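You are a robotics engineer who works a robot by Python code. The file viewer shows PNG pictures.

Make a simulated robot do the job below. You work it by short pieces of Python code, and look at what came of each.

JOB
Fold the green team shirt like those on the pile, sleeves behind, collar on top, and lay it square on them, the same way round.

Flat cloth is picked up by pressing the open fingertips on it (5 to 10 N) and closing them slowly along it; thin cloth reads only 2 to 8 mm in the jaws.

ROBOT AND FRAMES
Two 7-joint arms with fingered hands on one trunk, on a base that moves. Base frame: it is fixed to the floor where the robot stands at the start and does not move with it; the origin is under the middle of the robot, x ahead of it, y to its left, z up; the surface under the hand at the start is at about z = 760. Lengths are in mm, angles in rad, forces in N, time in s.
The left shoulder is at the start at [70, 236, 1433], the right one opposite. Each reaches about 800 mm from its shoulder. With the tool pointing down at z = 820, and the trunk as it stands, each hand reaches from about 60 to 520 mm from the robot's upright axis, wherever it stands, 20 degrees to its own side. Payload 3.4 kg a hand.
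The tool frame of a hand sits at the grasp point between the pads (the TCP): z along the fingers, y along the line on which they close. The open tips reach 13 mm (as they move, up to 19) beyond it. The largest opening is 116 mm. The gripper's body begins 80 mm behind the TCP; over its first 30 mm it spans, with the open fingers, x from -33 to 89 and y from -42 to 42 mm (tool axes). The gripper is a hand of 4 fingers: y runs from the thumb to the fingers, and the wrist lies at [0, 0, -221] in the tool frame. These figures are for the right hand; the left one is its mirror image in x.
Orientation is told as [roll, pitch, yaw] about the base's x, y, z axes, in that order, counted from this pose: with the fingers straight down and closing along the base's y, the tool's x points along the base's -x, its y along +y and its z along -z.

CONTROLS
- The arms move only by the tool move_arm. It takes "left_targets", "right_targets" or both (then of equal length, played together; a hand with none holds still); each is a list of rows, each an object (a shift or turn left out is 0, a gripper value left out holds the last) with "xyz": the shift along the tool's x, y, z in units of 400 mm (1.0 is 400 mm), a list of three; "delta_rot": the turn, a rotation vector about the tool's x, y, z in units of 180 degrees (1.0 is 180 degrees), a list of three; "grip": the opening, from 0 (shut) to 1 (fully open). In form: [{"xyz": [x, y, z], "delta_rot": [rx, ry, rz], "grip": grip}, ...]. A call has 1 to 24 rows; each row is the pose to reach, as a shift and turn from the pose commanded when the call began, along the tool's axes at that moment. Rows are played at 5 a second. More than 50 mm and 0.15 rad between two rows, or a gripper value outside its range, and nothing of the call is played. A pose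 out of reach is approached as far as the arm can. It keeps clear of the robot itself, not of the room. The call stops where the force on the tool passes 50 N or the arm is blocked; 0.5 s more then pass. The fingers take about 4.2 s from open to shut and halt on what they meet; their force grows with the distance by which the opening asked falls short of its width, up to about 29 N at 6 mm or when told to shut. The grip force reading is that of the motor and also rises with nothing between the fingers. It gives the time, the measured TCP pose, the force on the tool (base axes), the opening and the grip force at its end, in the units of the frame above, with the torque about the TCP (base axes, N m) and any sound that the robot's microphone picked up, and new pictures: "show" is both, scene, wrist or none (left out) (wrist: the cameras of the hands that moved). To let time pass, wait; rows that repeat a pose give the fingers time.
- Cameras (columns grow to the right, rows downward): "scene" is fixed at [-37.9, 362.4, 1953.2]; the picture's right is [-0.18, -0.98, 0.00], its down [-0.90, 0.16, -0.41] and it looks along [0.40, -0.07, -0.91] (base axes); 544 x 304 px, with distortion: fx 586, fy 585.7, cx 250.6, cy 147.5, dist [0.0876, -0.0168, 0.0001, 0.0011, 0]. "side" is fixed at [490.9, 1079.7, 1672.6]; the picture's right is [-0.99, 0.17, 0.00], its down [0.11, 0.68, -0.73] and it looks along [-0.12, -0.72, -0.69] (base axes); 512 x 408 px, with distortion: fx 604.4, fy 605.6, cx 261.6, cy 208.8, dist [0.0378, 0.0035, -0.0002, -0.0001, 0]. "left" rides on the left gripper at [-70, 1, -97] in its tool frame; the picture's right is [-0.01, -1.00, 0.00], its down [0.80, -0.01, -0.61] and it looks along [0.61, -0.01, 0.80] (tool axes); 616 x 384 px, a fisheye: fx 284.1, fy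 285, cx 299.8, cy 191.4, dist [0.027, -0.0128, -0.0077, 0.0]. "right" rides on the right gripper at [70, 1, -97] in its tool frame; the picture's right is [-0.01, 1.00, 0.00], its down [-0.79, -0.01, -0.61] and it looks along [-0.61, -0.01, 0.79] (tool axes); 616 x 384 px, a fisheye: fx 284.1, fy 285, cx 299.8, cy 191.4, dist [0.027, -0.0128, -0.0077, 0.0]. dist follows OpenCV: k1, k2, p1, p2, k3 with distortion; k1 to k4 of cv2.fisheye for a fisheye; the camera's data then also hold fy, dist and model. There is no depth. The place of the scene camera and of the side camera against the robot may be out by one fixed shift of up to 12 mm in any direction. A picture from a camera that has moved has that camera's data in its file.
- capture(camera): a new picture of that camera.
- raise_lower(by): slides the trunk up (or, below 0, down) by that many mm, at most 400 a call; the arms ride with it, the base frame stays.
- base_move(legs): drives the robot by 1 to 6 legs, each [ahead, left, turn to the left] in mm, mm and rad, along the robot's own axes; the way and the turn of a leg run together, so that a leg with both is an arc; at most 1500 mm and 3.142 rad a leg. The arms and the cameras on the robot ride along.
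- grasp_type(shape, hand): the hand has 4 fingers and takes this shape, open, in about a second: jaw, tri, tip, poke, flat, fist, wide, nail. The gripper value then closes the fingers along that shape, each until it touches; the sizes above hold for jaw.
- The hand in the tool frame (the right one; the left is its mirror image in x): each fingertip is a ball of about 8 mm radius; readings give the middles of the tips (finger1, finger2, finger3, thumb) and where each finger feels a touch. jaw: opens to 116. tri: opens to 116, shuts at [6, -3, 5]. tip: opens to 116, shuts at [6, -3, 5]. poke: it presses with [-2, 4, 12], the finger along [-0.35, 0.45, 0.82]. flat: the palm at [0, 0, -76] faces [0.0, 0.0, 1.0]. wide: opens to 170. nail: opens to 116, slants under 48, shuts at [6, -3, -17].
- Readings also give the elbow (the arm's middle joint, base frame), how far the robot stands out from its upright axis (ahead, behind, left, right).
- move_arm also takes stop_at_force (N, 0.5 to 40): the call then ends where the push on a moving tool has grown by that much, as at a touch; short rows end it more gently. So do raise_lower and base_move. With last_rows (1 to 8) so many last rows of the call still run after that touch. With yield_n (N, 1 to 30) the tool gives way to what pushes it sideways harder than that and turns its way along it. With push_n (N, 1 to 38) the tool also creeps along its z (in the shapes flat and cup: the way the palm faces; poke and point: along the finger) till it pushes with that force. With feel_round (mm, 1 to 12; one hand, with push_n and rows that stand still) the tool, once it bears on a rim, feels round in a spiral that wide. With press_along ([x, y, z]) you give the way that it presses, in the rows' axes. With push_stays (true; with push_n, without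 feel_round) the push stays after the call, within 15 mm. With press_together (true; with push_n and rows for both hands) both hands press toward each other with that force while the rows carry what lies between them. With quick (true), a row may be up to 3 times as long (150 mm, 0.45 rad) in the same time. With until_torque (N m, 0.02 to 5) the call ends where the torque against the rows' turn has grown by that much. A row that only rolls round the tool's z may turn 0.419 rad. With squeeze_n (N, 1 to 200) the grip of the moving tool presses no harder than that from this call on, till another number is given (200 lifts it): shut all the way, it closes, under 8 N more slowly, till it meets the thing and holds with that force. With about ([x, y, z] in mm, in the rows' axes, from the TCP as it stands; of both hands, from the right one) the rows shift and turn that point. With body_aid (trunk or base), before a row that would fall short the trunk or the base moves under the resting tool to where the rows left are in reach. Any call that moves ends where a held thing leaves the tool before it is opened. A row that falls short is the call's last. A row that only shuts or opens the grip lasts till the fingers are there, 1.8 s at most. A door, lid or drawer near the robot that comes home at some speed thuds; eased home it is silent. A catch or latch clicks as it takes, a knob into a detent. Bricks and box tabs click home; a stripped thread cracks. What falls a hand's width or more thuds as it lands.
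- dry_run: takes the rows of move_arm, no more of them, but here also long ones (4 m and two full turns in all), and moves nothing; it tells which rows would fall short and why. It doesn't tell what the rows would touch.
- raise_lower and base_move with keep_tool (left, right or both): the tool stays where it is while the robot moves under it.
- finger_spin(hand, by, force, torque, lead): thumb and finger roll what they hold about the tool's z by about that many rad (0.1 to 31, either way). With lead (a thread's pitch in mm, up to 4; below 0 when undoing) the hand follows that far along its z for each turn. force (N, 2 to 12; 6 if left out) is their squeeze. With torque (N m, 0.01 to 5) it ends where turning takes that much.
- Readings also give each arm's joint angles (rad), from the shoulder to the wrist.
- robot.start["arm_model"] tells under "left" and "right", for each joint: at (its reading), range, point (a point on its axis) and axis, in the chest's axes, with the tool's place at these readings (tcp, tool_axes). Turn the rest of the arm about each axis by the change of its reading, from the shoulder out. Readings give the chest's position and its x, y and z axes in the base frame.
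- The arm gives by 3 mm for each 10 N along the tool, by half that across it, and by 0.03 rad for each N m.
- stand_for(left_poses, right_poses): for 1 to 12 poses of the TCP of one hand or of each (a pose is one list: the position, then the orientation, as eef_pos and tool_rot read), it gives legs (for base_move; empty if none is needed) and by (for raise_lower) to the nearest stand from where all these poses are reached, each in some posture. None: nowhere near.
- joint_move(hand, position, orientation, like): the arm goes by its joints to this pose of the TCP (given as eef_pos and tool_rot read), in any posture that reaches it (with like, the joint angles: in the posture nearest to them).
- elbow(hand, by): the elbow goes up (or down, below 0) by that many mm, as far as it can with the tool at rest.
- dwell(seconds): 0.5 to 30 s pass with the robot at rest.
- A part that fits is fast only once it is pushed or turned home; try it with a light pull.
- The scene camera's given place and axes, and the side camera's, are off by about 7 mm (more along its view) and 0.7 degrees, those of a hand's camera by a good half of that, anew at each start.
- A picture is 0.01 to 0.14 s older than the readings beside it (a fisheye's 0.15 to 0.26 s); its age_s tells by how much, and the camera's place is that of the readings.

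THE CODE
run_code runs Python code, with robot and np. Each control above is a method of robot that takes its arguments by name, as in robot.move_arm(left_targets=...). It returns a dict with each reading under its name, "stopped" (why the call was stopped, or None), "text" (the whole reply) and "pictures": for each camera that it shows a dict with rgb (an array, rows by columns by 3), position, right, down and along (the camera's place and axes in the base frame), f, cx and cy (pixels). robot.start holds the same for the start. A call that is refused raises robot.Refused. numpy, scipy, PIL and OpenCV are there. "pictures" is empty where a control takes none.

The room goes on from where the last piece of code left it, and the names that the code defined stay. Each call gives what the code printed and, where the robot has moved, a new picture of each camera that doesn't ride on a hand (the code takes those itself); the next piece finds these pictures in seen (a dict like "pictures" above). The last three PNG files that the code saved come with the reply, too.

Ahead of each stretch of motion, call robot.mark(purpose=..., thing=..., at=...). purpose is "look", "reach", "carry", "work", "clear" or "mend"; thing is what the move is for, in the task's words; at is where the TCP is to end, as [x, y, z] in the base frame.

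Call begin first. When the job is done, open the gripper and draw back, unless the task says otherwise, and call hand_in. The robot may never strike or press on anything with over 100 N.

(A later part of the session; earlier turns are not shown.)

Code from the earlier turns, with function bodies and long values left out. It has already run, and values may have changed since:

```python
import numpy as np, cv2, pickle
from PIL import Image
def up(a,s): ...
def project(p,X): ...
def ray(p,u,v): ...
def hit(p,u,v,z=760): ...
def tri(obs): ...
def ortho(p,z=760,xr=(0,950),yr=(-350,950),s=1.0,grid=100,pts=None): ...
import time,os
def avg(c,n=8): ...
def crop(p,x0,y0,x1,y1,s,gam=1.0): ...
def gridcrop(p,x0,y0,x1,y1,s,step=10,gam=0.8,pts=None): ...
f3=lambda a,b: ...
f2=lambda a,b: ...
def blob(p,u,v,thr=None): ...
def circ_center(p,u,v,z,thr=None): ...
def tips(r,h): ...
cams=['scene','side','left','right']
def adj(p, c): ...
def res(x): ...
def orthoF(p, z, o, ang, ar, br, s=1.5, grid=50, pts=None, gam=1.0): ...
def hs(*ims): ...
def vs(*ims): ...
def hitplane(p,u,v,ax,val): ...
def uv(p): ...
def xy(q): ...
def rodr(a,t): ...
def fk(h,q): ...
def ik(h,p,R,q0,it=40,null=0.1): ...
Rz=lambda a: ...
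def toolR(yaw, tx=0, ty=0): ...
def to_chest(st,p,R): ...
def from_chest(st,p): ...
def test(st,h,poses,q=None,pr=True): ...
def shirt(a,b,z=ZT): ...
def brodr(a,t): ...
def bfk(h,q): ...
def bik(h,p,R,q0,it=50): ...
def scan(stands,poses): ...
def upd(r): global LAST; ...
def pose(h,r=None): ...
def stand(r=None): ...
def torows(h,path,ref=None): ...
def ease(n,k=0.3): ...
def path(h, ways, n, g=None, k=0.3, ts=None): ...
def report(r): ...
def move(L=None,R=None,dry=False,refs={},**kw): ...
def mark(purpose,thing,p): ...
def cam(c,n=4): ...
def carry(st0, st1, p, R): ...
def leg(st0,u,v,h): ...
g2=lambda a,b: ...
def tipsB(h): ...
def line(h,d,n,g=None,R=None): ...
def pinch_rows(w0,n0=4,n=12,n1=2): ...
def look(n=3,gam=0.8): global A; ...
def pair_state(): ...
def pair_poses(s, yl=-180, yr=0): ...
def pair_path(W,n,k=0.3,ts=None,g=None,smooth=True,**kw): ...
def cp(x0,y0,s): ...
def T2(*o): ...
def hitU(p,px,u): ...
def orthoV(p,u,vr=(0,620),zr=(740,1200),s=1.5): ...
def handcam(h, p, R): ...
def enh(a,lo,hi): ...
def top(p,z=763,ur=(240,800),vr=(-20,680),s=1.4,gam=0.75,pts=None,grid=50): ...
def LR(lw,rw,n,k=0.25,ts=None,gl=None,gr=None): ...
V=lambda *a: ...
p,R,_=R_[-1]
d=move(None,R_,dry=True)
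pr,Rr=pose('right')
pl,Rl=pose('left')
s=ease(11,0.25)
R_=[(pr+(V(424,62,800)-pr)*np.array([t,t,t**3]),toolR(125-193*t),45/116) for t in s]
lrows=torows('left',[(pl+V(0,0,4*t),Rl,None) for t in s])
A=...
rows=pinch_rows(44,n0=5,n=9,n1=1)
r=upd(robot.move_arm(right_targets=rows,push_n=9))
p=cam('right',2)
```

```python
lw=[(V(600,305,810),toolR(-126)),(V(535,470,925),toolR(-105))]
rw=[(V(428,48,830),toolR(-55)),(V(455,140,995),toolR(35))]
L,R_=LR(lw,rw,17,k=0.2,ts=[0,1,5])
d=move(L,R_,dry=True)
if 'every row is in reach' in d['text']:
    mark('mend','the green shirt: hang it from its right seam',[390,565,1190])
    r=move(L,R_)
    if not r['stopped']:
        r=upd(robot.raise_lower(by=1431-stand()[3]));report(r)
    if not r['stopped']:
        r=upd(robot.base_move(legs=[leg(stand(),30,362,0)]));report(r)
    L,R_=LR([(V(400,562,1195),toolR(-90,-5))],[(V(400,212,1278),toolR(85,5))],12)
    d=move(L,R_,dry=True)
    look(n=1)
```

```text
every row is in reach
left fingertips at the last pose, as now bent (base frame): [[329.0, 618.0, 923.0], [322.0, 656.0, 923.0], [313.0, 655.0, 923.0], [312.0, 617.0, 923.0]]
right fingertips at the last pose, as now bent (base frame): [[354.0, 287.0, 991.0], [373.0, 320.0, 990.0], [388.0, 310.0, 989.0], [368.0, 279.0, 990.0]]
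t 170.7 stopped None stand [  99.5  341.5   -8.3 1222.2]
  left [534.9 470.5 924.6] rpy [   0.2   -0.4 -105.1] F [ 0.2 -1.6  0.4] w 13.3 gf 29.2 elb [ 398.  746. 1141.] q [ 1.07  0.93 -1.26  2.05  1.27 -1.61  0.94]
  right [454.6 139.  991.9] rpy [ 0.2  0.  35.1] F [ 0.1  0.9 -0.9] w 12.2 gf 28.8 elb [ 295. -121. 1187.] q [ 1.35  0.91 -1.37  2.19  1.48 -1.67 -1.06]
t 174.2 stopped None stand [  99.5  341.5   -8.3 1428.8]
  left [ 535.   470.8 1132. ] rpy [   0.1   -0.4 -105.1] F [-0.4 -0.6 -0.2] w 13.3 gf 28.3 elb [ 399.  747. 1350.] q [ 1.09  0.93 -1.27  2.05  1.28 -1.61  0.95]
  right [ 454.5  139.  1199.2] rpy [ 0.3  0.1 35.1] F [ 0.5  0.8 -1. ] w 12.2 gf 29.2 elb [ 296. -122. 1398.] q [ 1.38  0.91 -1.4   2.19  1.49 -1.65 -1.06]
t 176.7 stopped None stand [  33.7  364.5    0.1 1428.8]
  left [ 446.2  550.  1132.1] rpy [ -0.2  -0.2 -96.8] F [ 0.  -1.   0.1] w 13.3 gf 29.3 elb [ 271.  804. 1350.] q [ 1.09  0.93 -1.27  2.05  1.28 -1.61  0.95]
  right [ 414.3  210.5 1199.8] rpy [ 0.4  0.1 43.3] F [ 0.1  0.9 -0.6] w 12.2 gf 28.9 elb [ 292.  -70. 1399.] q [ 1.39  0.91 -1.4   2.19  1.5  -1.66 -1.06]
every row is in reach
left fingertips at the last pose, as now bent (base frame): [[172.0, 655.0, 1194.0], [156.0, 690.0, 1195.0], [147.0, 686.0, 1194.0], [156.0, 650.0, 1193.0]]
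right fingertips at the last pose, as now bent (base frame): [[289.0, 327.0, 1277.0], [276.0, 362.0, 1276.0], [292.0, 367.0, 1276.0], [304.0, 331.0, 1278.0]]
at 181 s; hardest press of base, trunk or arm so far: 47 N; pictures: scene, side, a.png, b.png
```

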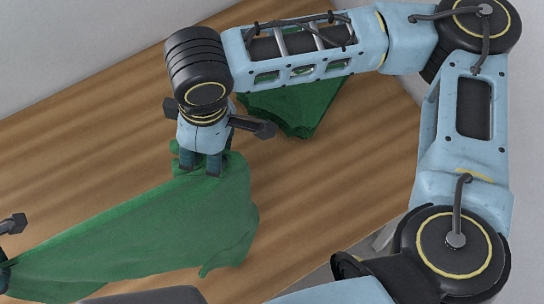

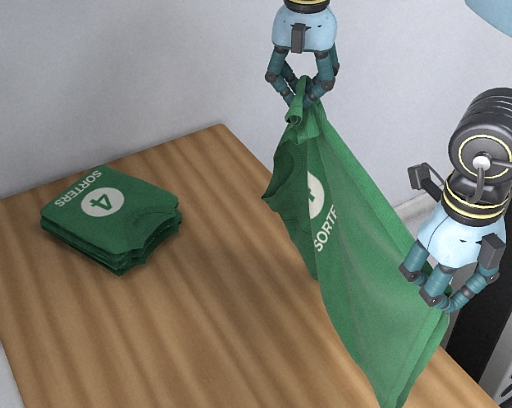

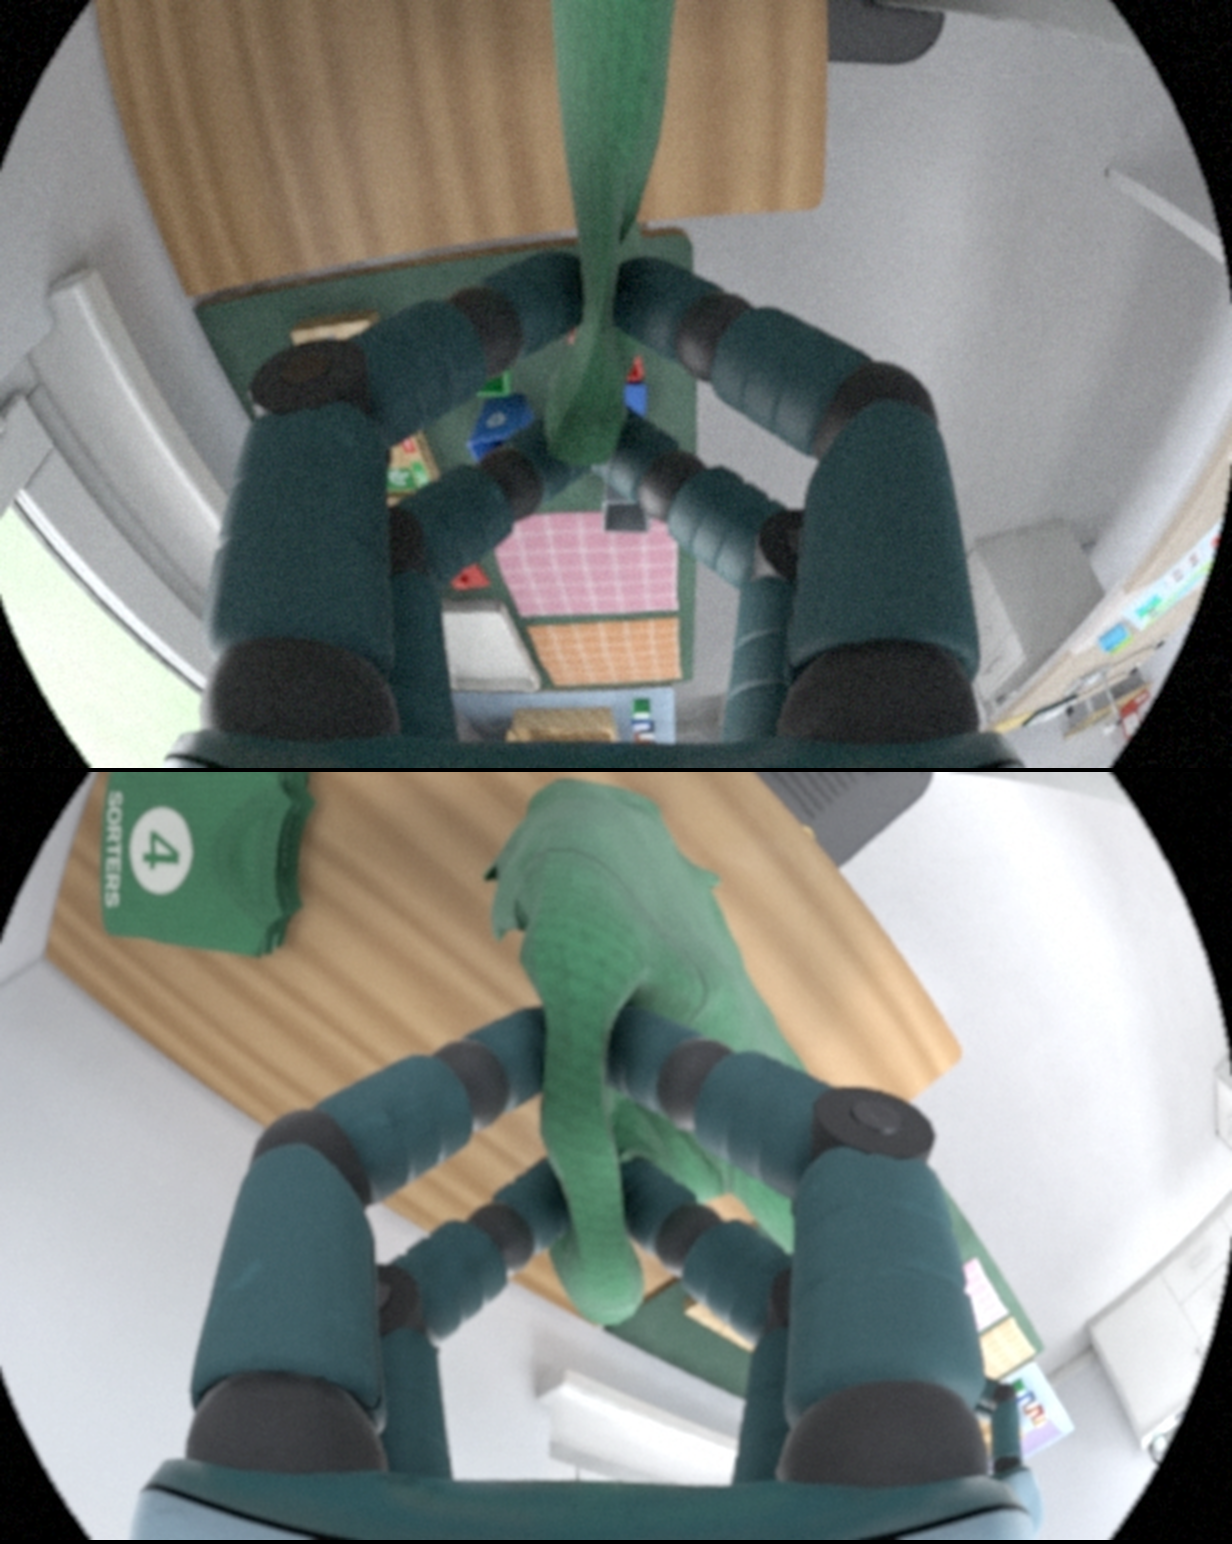

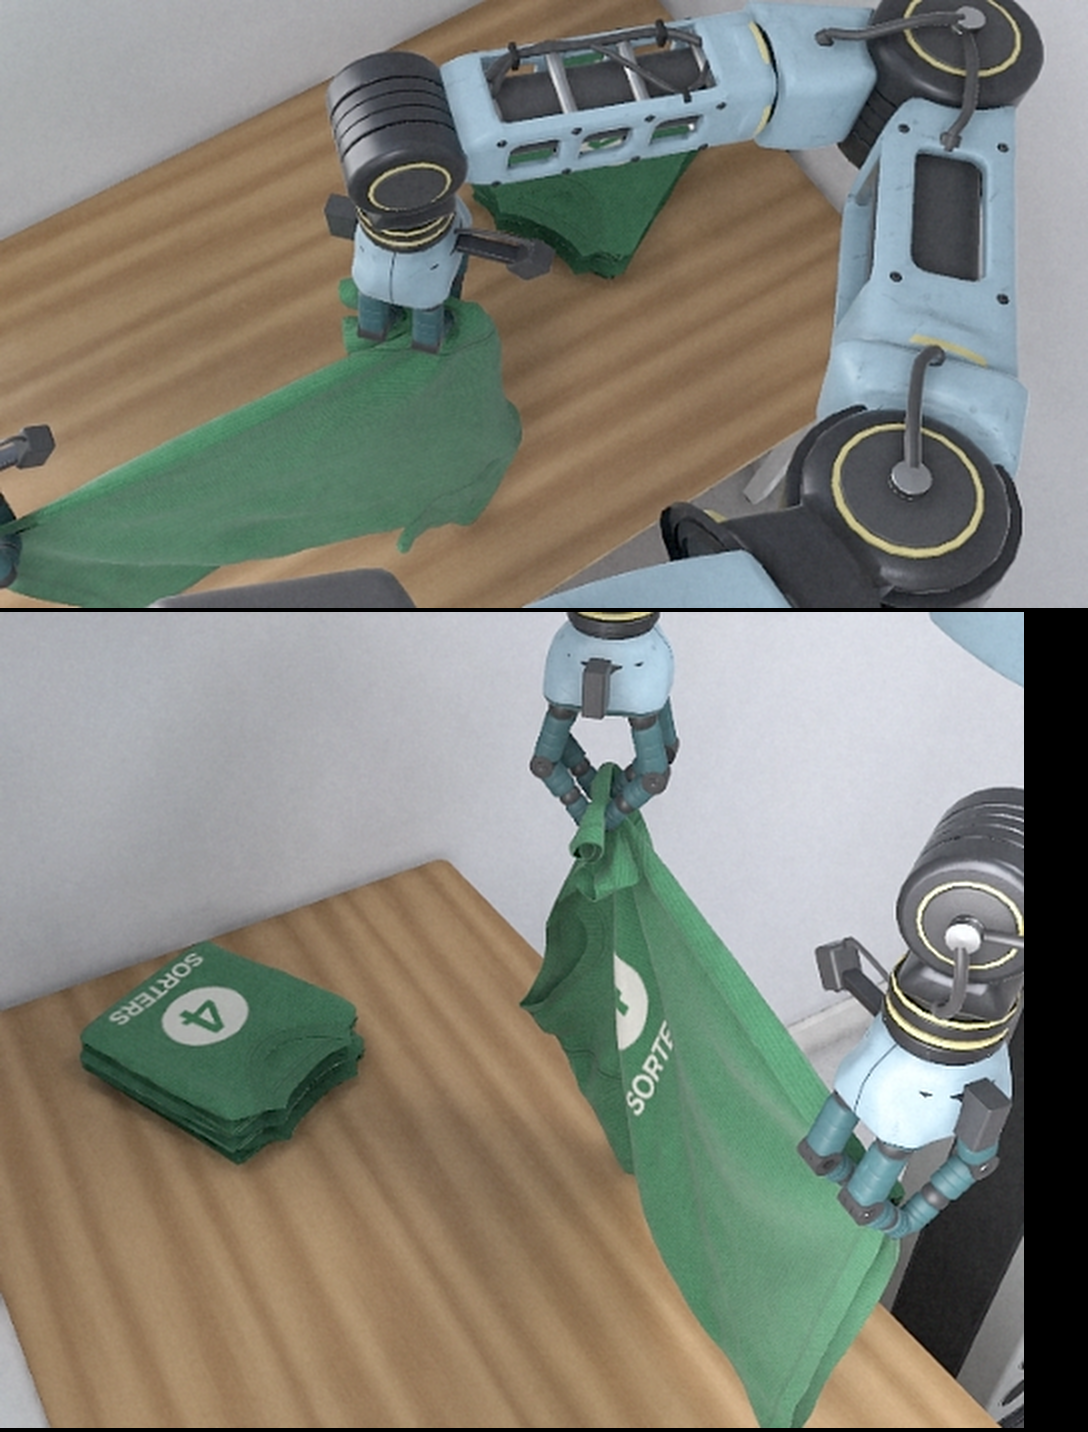

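```python
L,R_=LR([(V(400,564,1190),toolR(-90,-5))],[(V(400,214,1272),toolR(90,5))],11)
r=move(L,R_)
time.sleep(2)
look(n=1)
hs(crop(A['side'],230,30,512,408,2,0.8),crop(A['right'],150,0,480,384,2,0.9)).save('c.png')
```

```text
t 187.4 stopped None stand [  33.5  364.6    0.1 1428.9]
  left [ 397.8  564.4 1190.3] rpy [  5.1  -0.1 -90.2] F [ 1.2 -2.3  0.9] w 13.3 gf 28.8 elb [ 238.  835. 1376.] q [ 1.12  1.11 -1.17  2.36  1.34 -1.67  1.18]
  right [ 397.6  215.5 1272.6] rpy [-5.  -0.1 89.9] F [-0.1  2.  -1.2] w 12.2 gf 29.5 elb [ 293.  -71. 1425.] q [ 1.5   0.92 -1.26  2.29  1.62 -1.77 -1.77]
at 188 s; hardest press of base, trunk or arm so far: 47 N; pictures: scene, side, a.png, b.png, c.png
```

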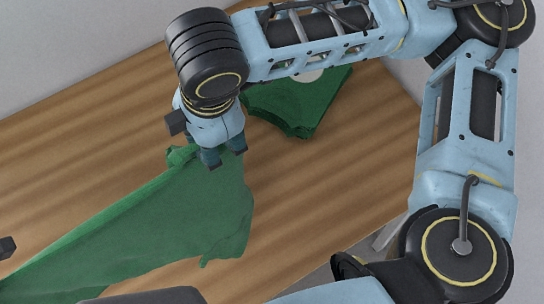

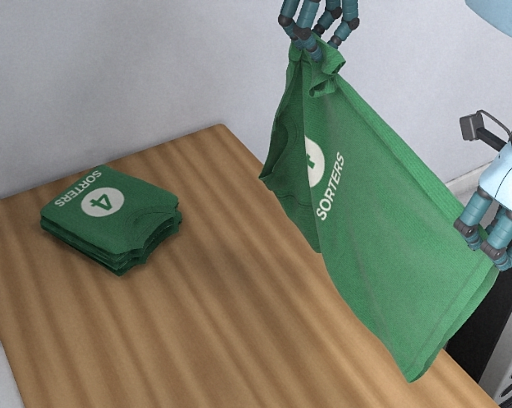

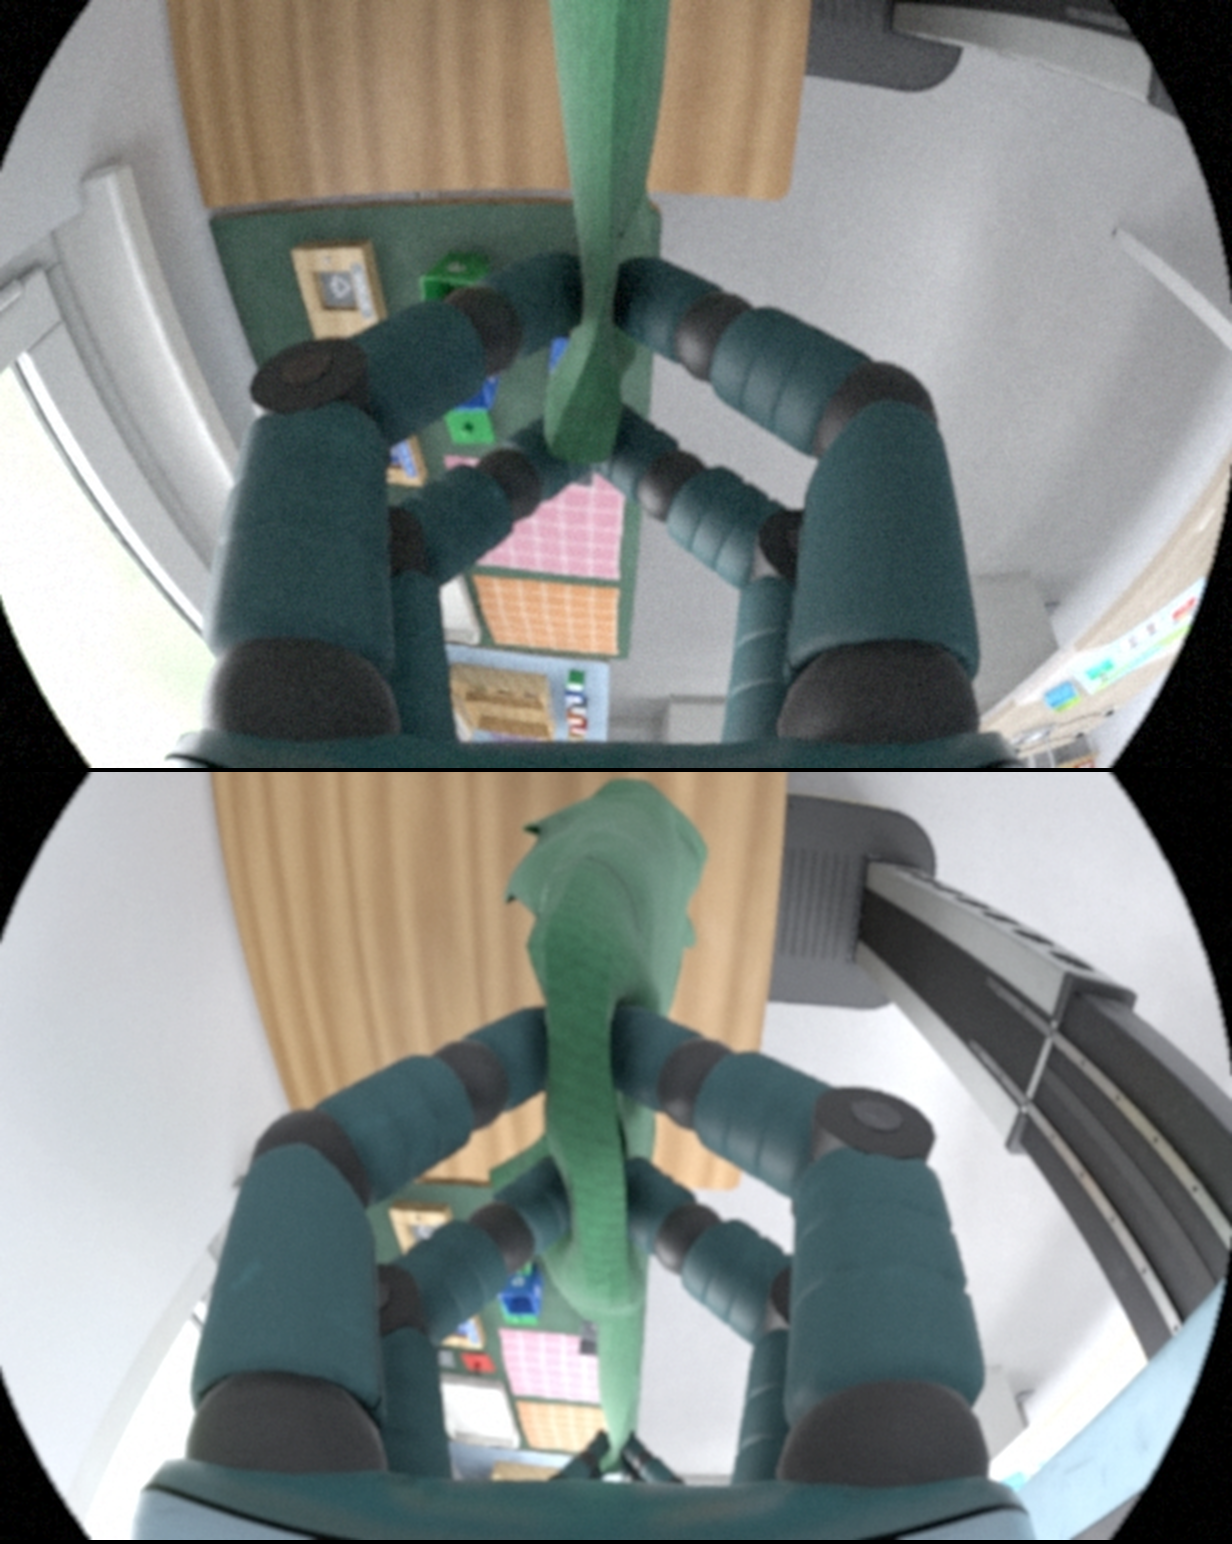

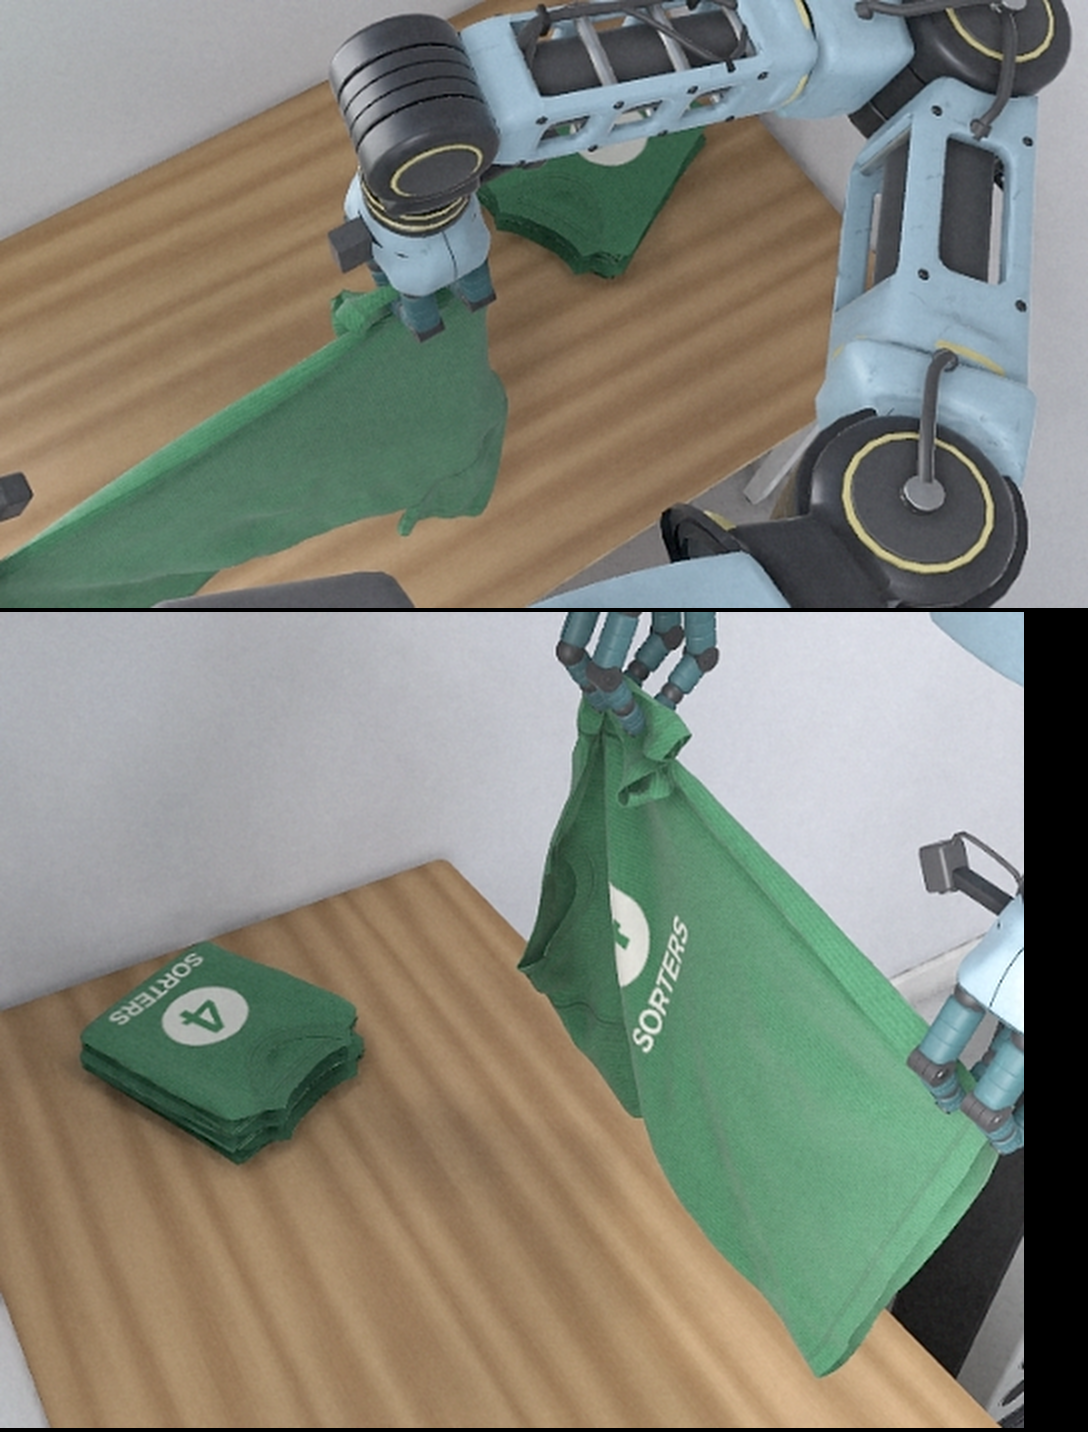

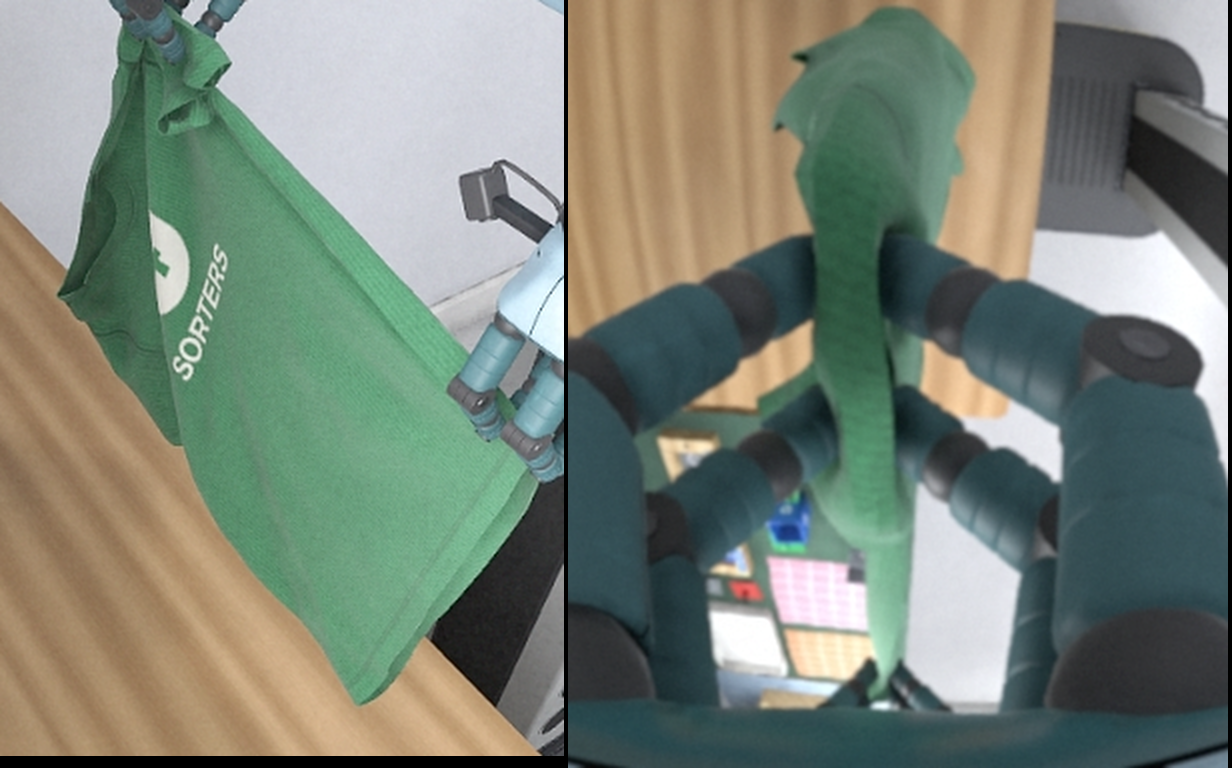

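```python
A={c:cam(c,3) for c in cams}
orthoV(A['side'],402,vr=(40,680),zr=(740,1320),s=1.7).save('a.png')
Rz2=cp(150,0,2);Sz2=cp(230,30,2)
print('collar1',T2((A['side'],260,178),(A['right'],263.5,28)))
print('sleeve1 low corner',T2((A['scene'],202,266.5),(A['right'],347,85)))
print('sleeve1 tip?',T2((A['scene'],242,256),(A['right'],352,42)))
Image.fromarray(crop(A['scene'],130,130,290,290,6,0.7)).save('b.png')
```

```text
collar1 (array([ 459.,  172., 1032.]), array([1.8, 1.8]))
sleeve1 low corner (array([352., 285., 875.]), array([0.9, 0.9]))
sleeve1 tip? (array([341., 210., 835.]), array([3.4, 3.4]))
at 188 s; hardest press of base, trunk or arm so far: 47 N; pictures: a.png, b.png
```

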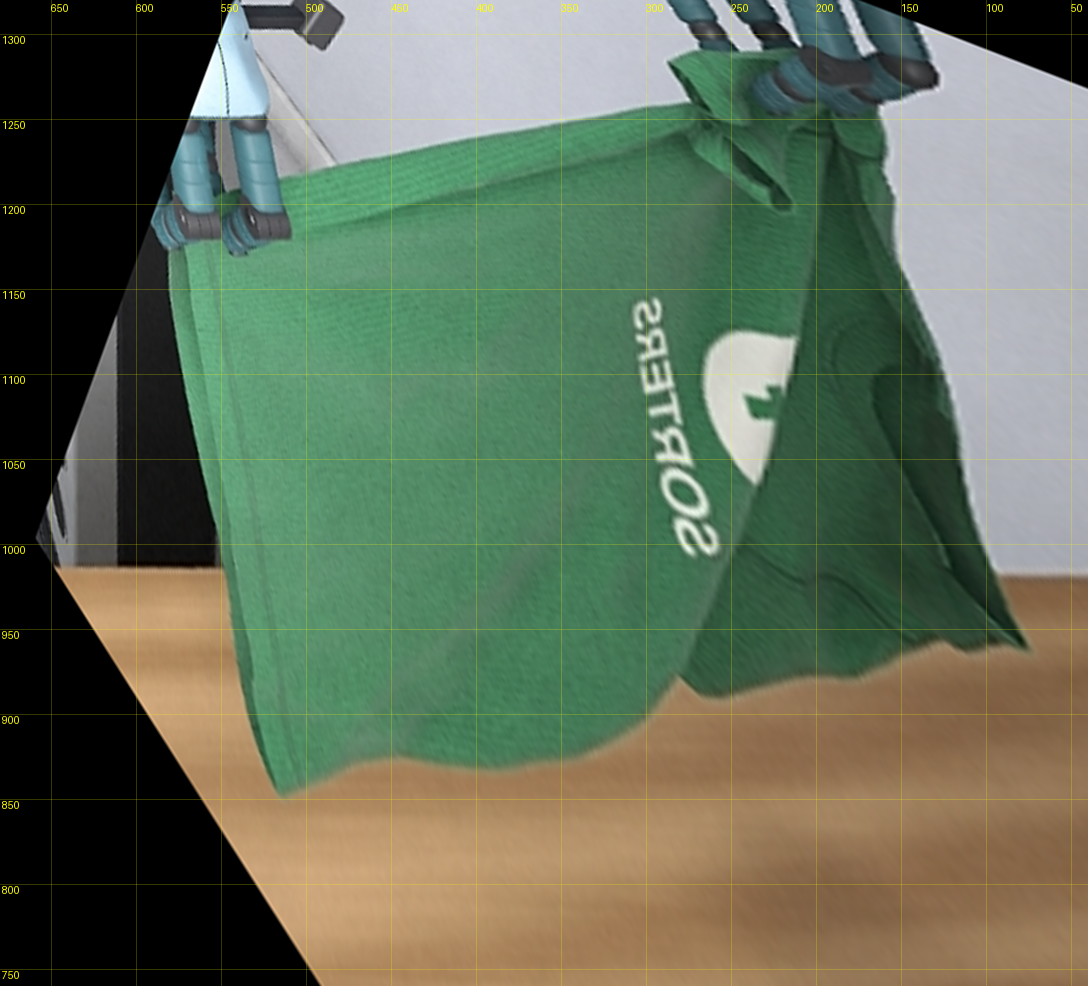

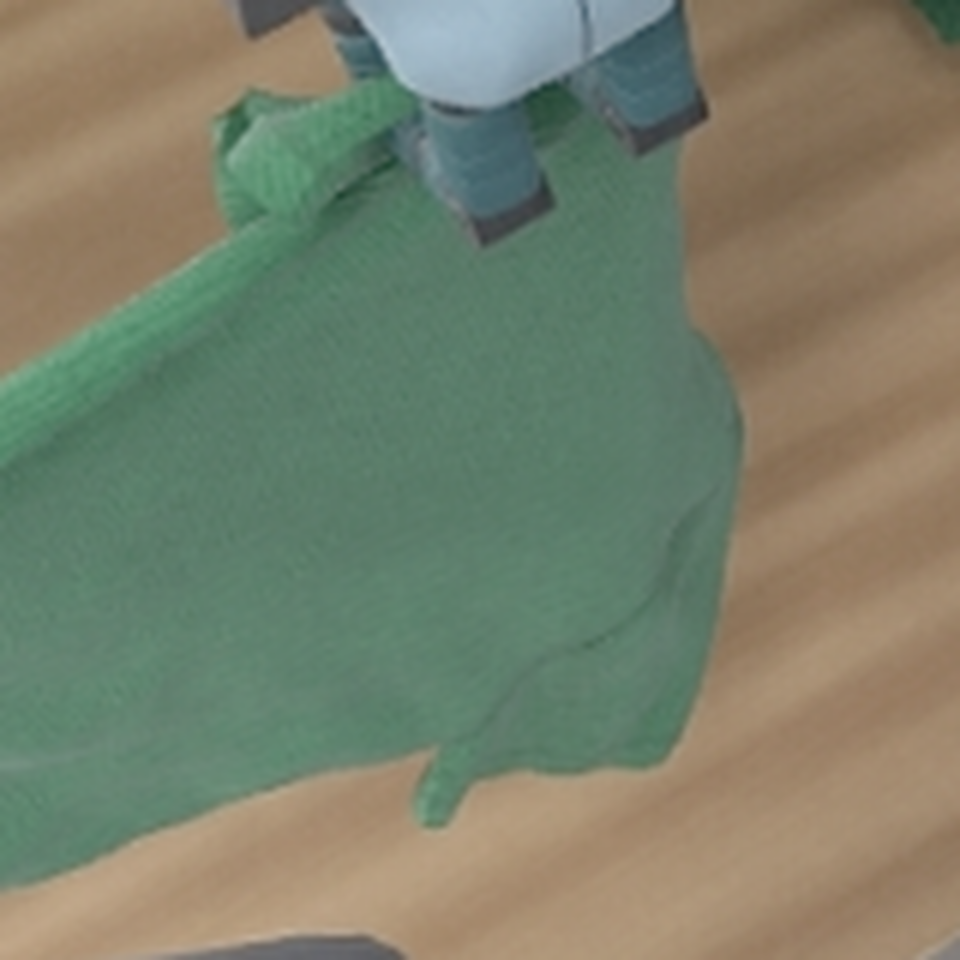

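```python
L,R_=LR([(V(395,552,1268),toolR(-90,-5))],[(V(405,202,1238),toolR(100,5))],9,k=0.35)
d=move(L,R_,dry=True)
if 'every row is in reach' in d['text']:
    r=move(L,R_)
    time.sleep(1.5)
    look(n=1)
    hs(crop(A['side'],230,0,512,408,2,0.8),crop(A['right'],150,0,480,384,2,0.9)).save('c.png')
```

```text
every row is in reach
left fingertips at the last pose, as now bent (base frame): [[173.0, 645.0, 1267.0], [157.0, 679.0, 1268.0], [149.0, 676.0, 1267.0], [157.0, 639.0, 1266.0]]
right fingertips at the last pose, as now bent (base frame): [[305.0, 319.0, 1237.0], [284.0, 351.0, 1235.0], [298.0, 360.0, 1236.0], [319.0, 328.0, 1237.0]]
t 190.1 stopped None stand [  33.5  364.6    0.1 1428.9]
  left [ 395.   552.  1267.6] rpy [  4.7   0.2 -89.7] F [ 0.3 -2.2 -0.3] w 13.3 gf 29.0 elb [ 266.  820. 1395.] q [ 1.28  1.01 -1.04  2.33  1.57 -1.86  1.27]
  right [ 404.7  201.8 1238. ] rpy [ -5.    0.1 100. ] F [-0.3  2.6  0.3] w 12.2 gf 29.2 elb [ 278.  -83. 1410.] q [ 1.42  0.99 -1.31  2.3   1.52 -1.69 -2.02]
at 190 s; hardest press of base, trunk or arm so far: 47 N; pictures: scene, side, a.png, b.png, c.png
```

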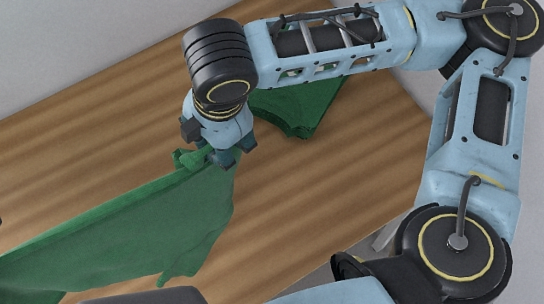

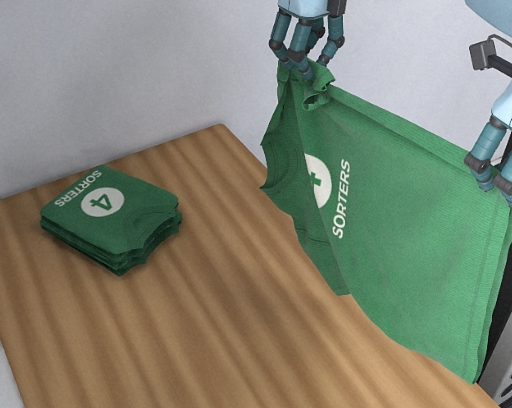

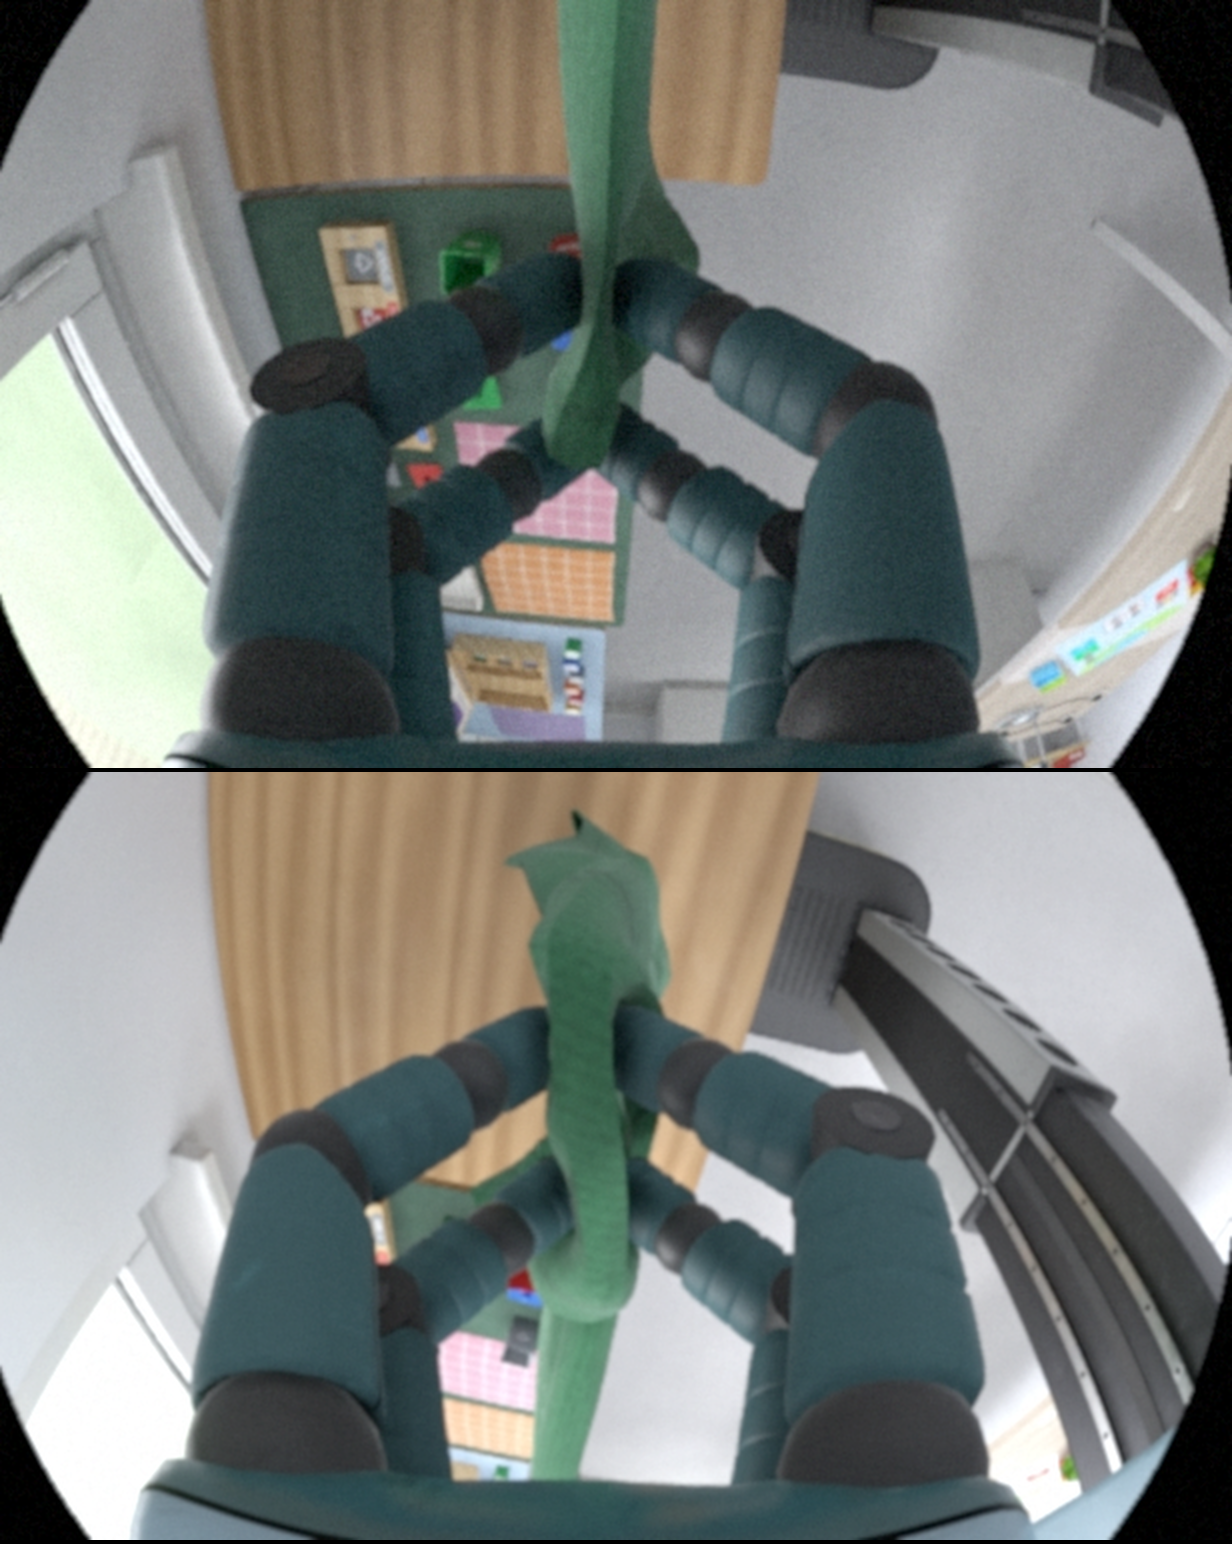

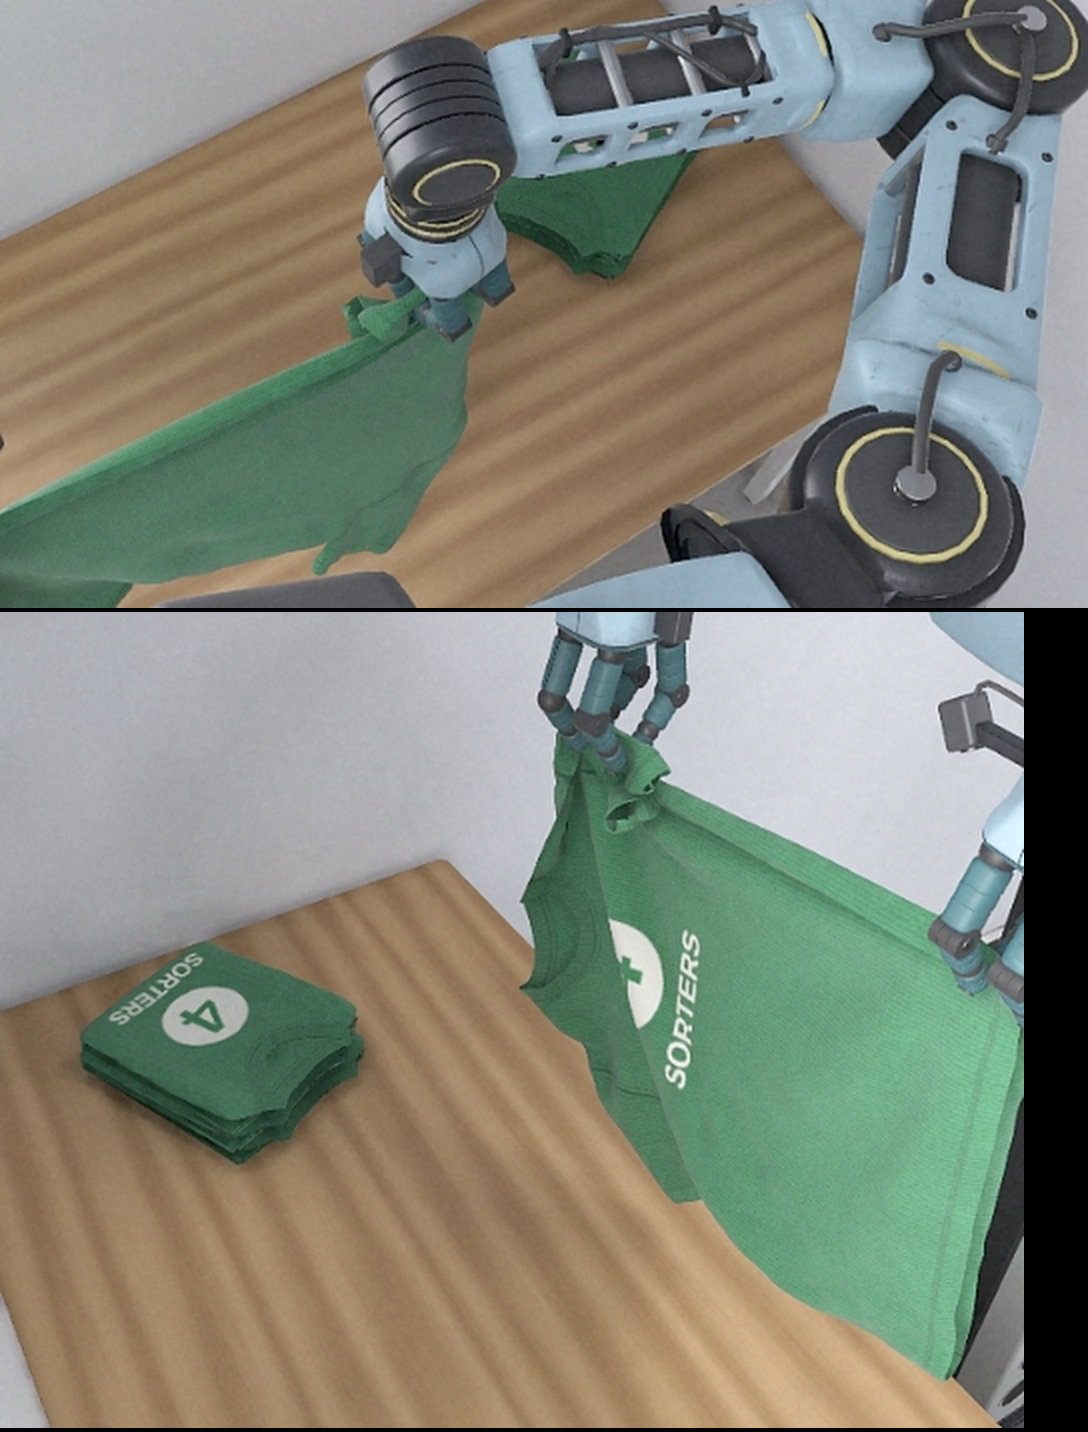

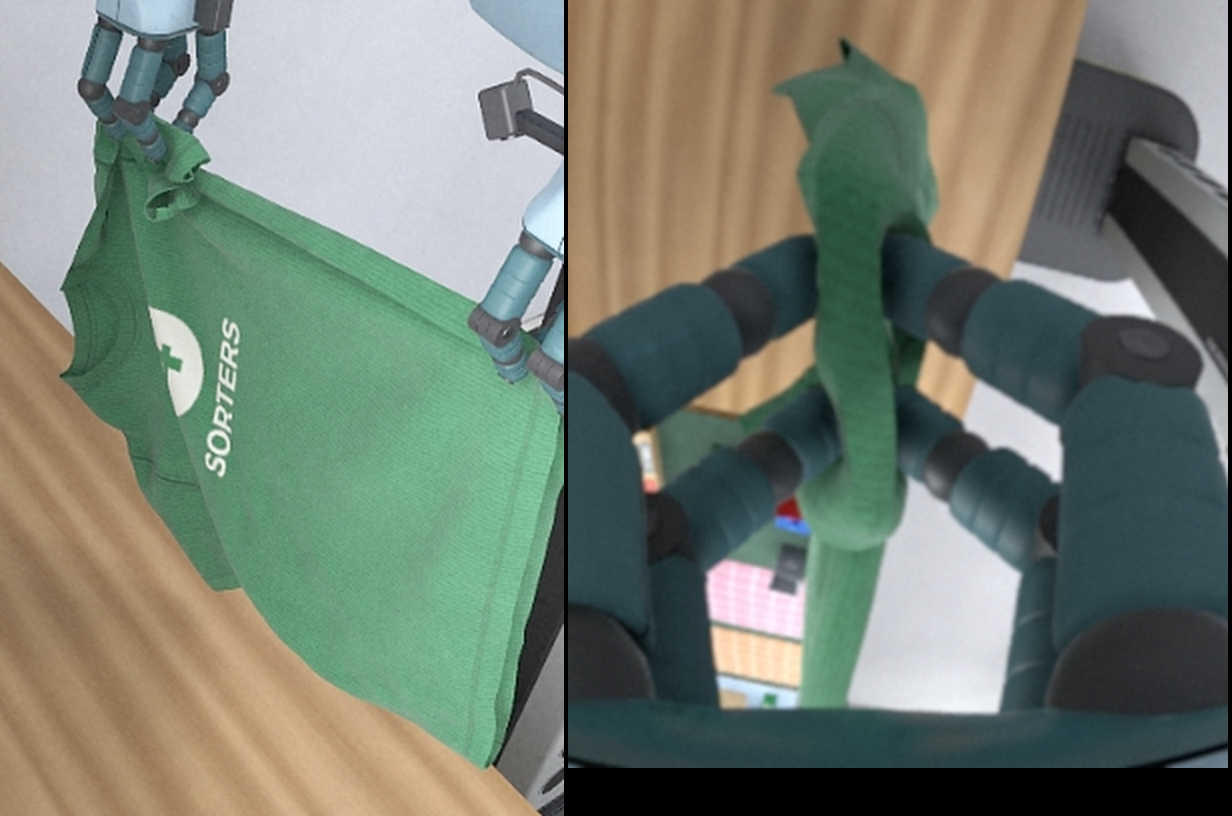

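```python
lw=[(V(398,549,1228),toolR(-88,-8)),(V(588,562,1012),toolR(-82,-25))]
rw=[(V(428,205,1198),toolR(98,10)),(V(640,224,995),toolR(98,28))]
L,R_=LR(lw,rw,22,k=0.18,ts=[0,1,7])
d=move(L,R_,dry=True)
if 'every row is in reach' in d['text']:
    mark('work','the green shirt: lay it flat, face down',[740,225,868])
    r=move(L,R_)
    look(n=1)
    top(A['scene']).save('c.png')
```

```text
every row is in reach
left fingertips at the last pose, as now bent (base frame): [[352.0, 728.0, 1015.0], [331.0, 760.0, 1015.0], [324.0, 756.0, 1011.0], [338.0, 721.0, 1008.0]]
right fingertips at the last pose, as now bent (base frame): [[516.0, 429.0, 992.0], [496.0, 461.0, 990.0], [509.0, 469.0, 997.0], [529.0, 437.0, 999.0]]
t 195.6 stopped None stand [  33.5  364.6    0.1 1428.6]
  left [ 589.6  561.5 1013.6] rpy [ 25.   -0.1 -82.2] F [ 1.1 -0.8  0.4] w 12.9 gf 28.6 elb [ 288.  758. 1300.] q [ 0.95  0.71 -1.4   1.58  0.68 -1.12  1.16]
  right [641.6 224.3 995.4] rpy [-27.8   0.1  98.2] F [-0.2 -0.5  0.8] w 11.8 gf 29.1 elb [ 325.   21. 1307.] q [ 1.07  0.51 -1.57  1.27  0.81 -0.87 -2.25]
at 196 s; hardest press of base, trunk or arm so far: 47 N; pictures: scene, side, a.png, b.png, c.png
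```

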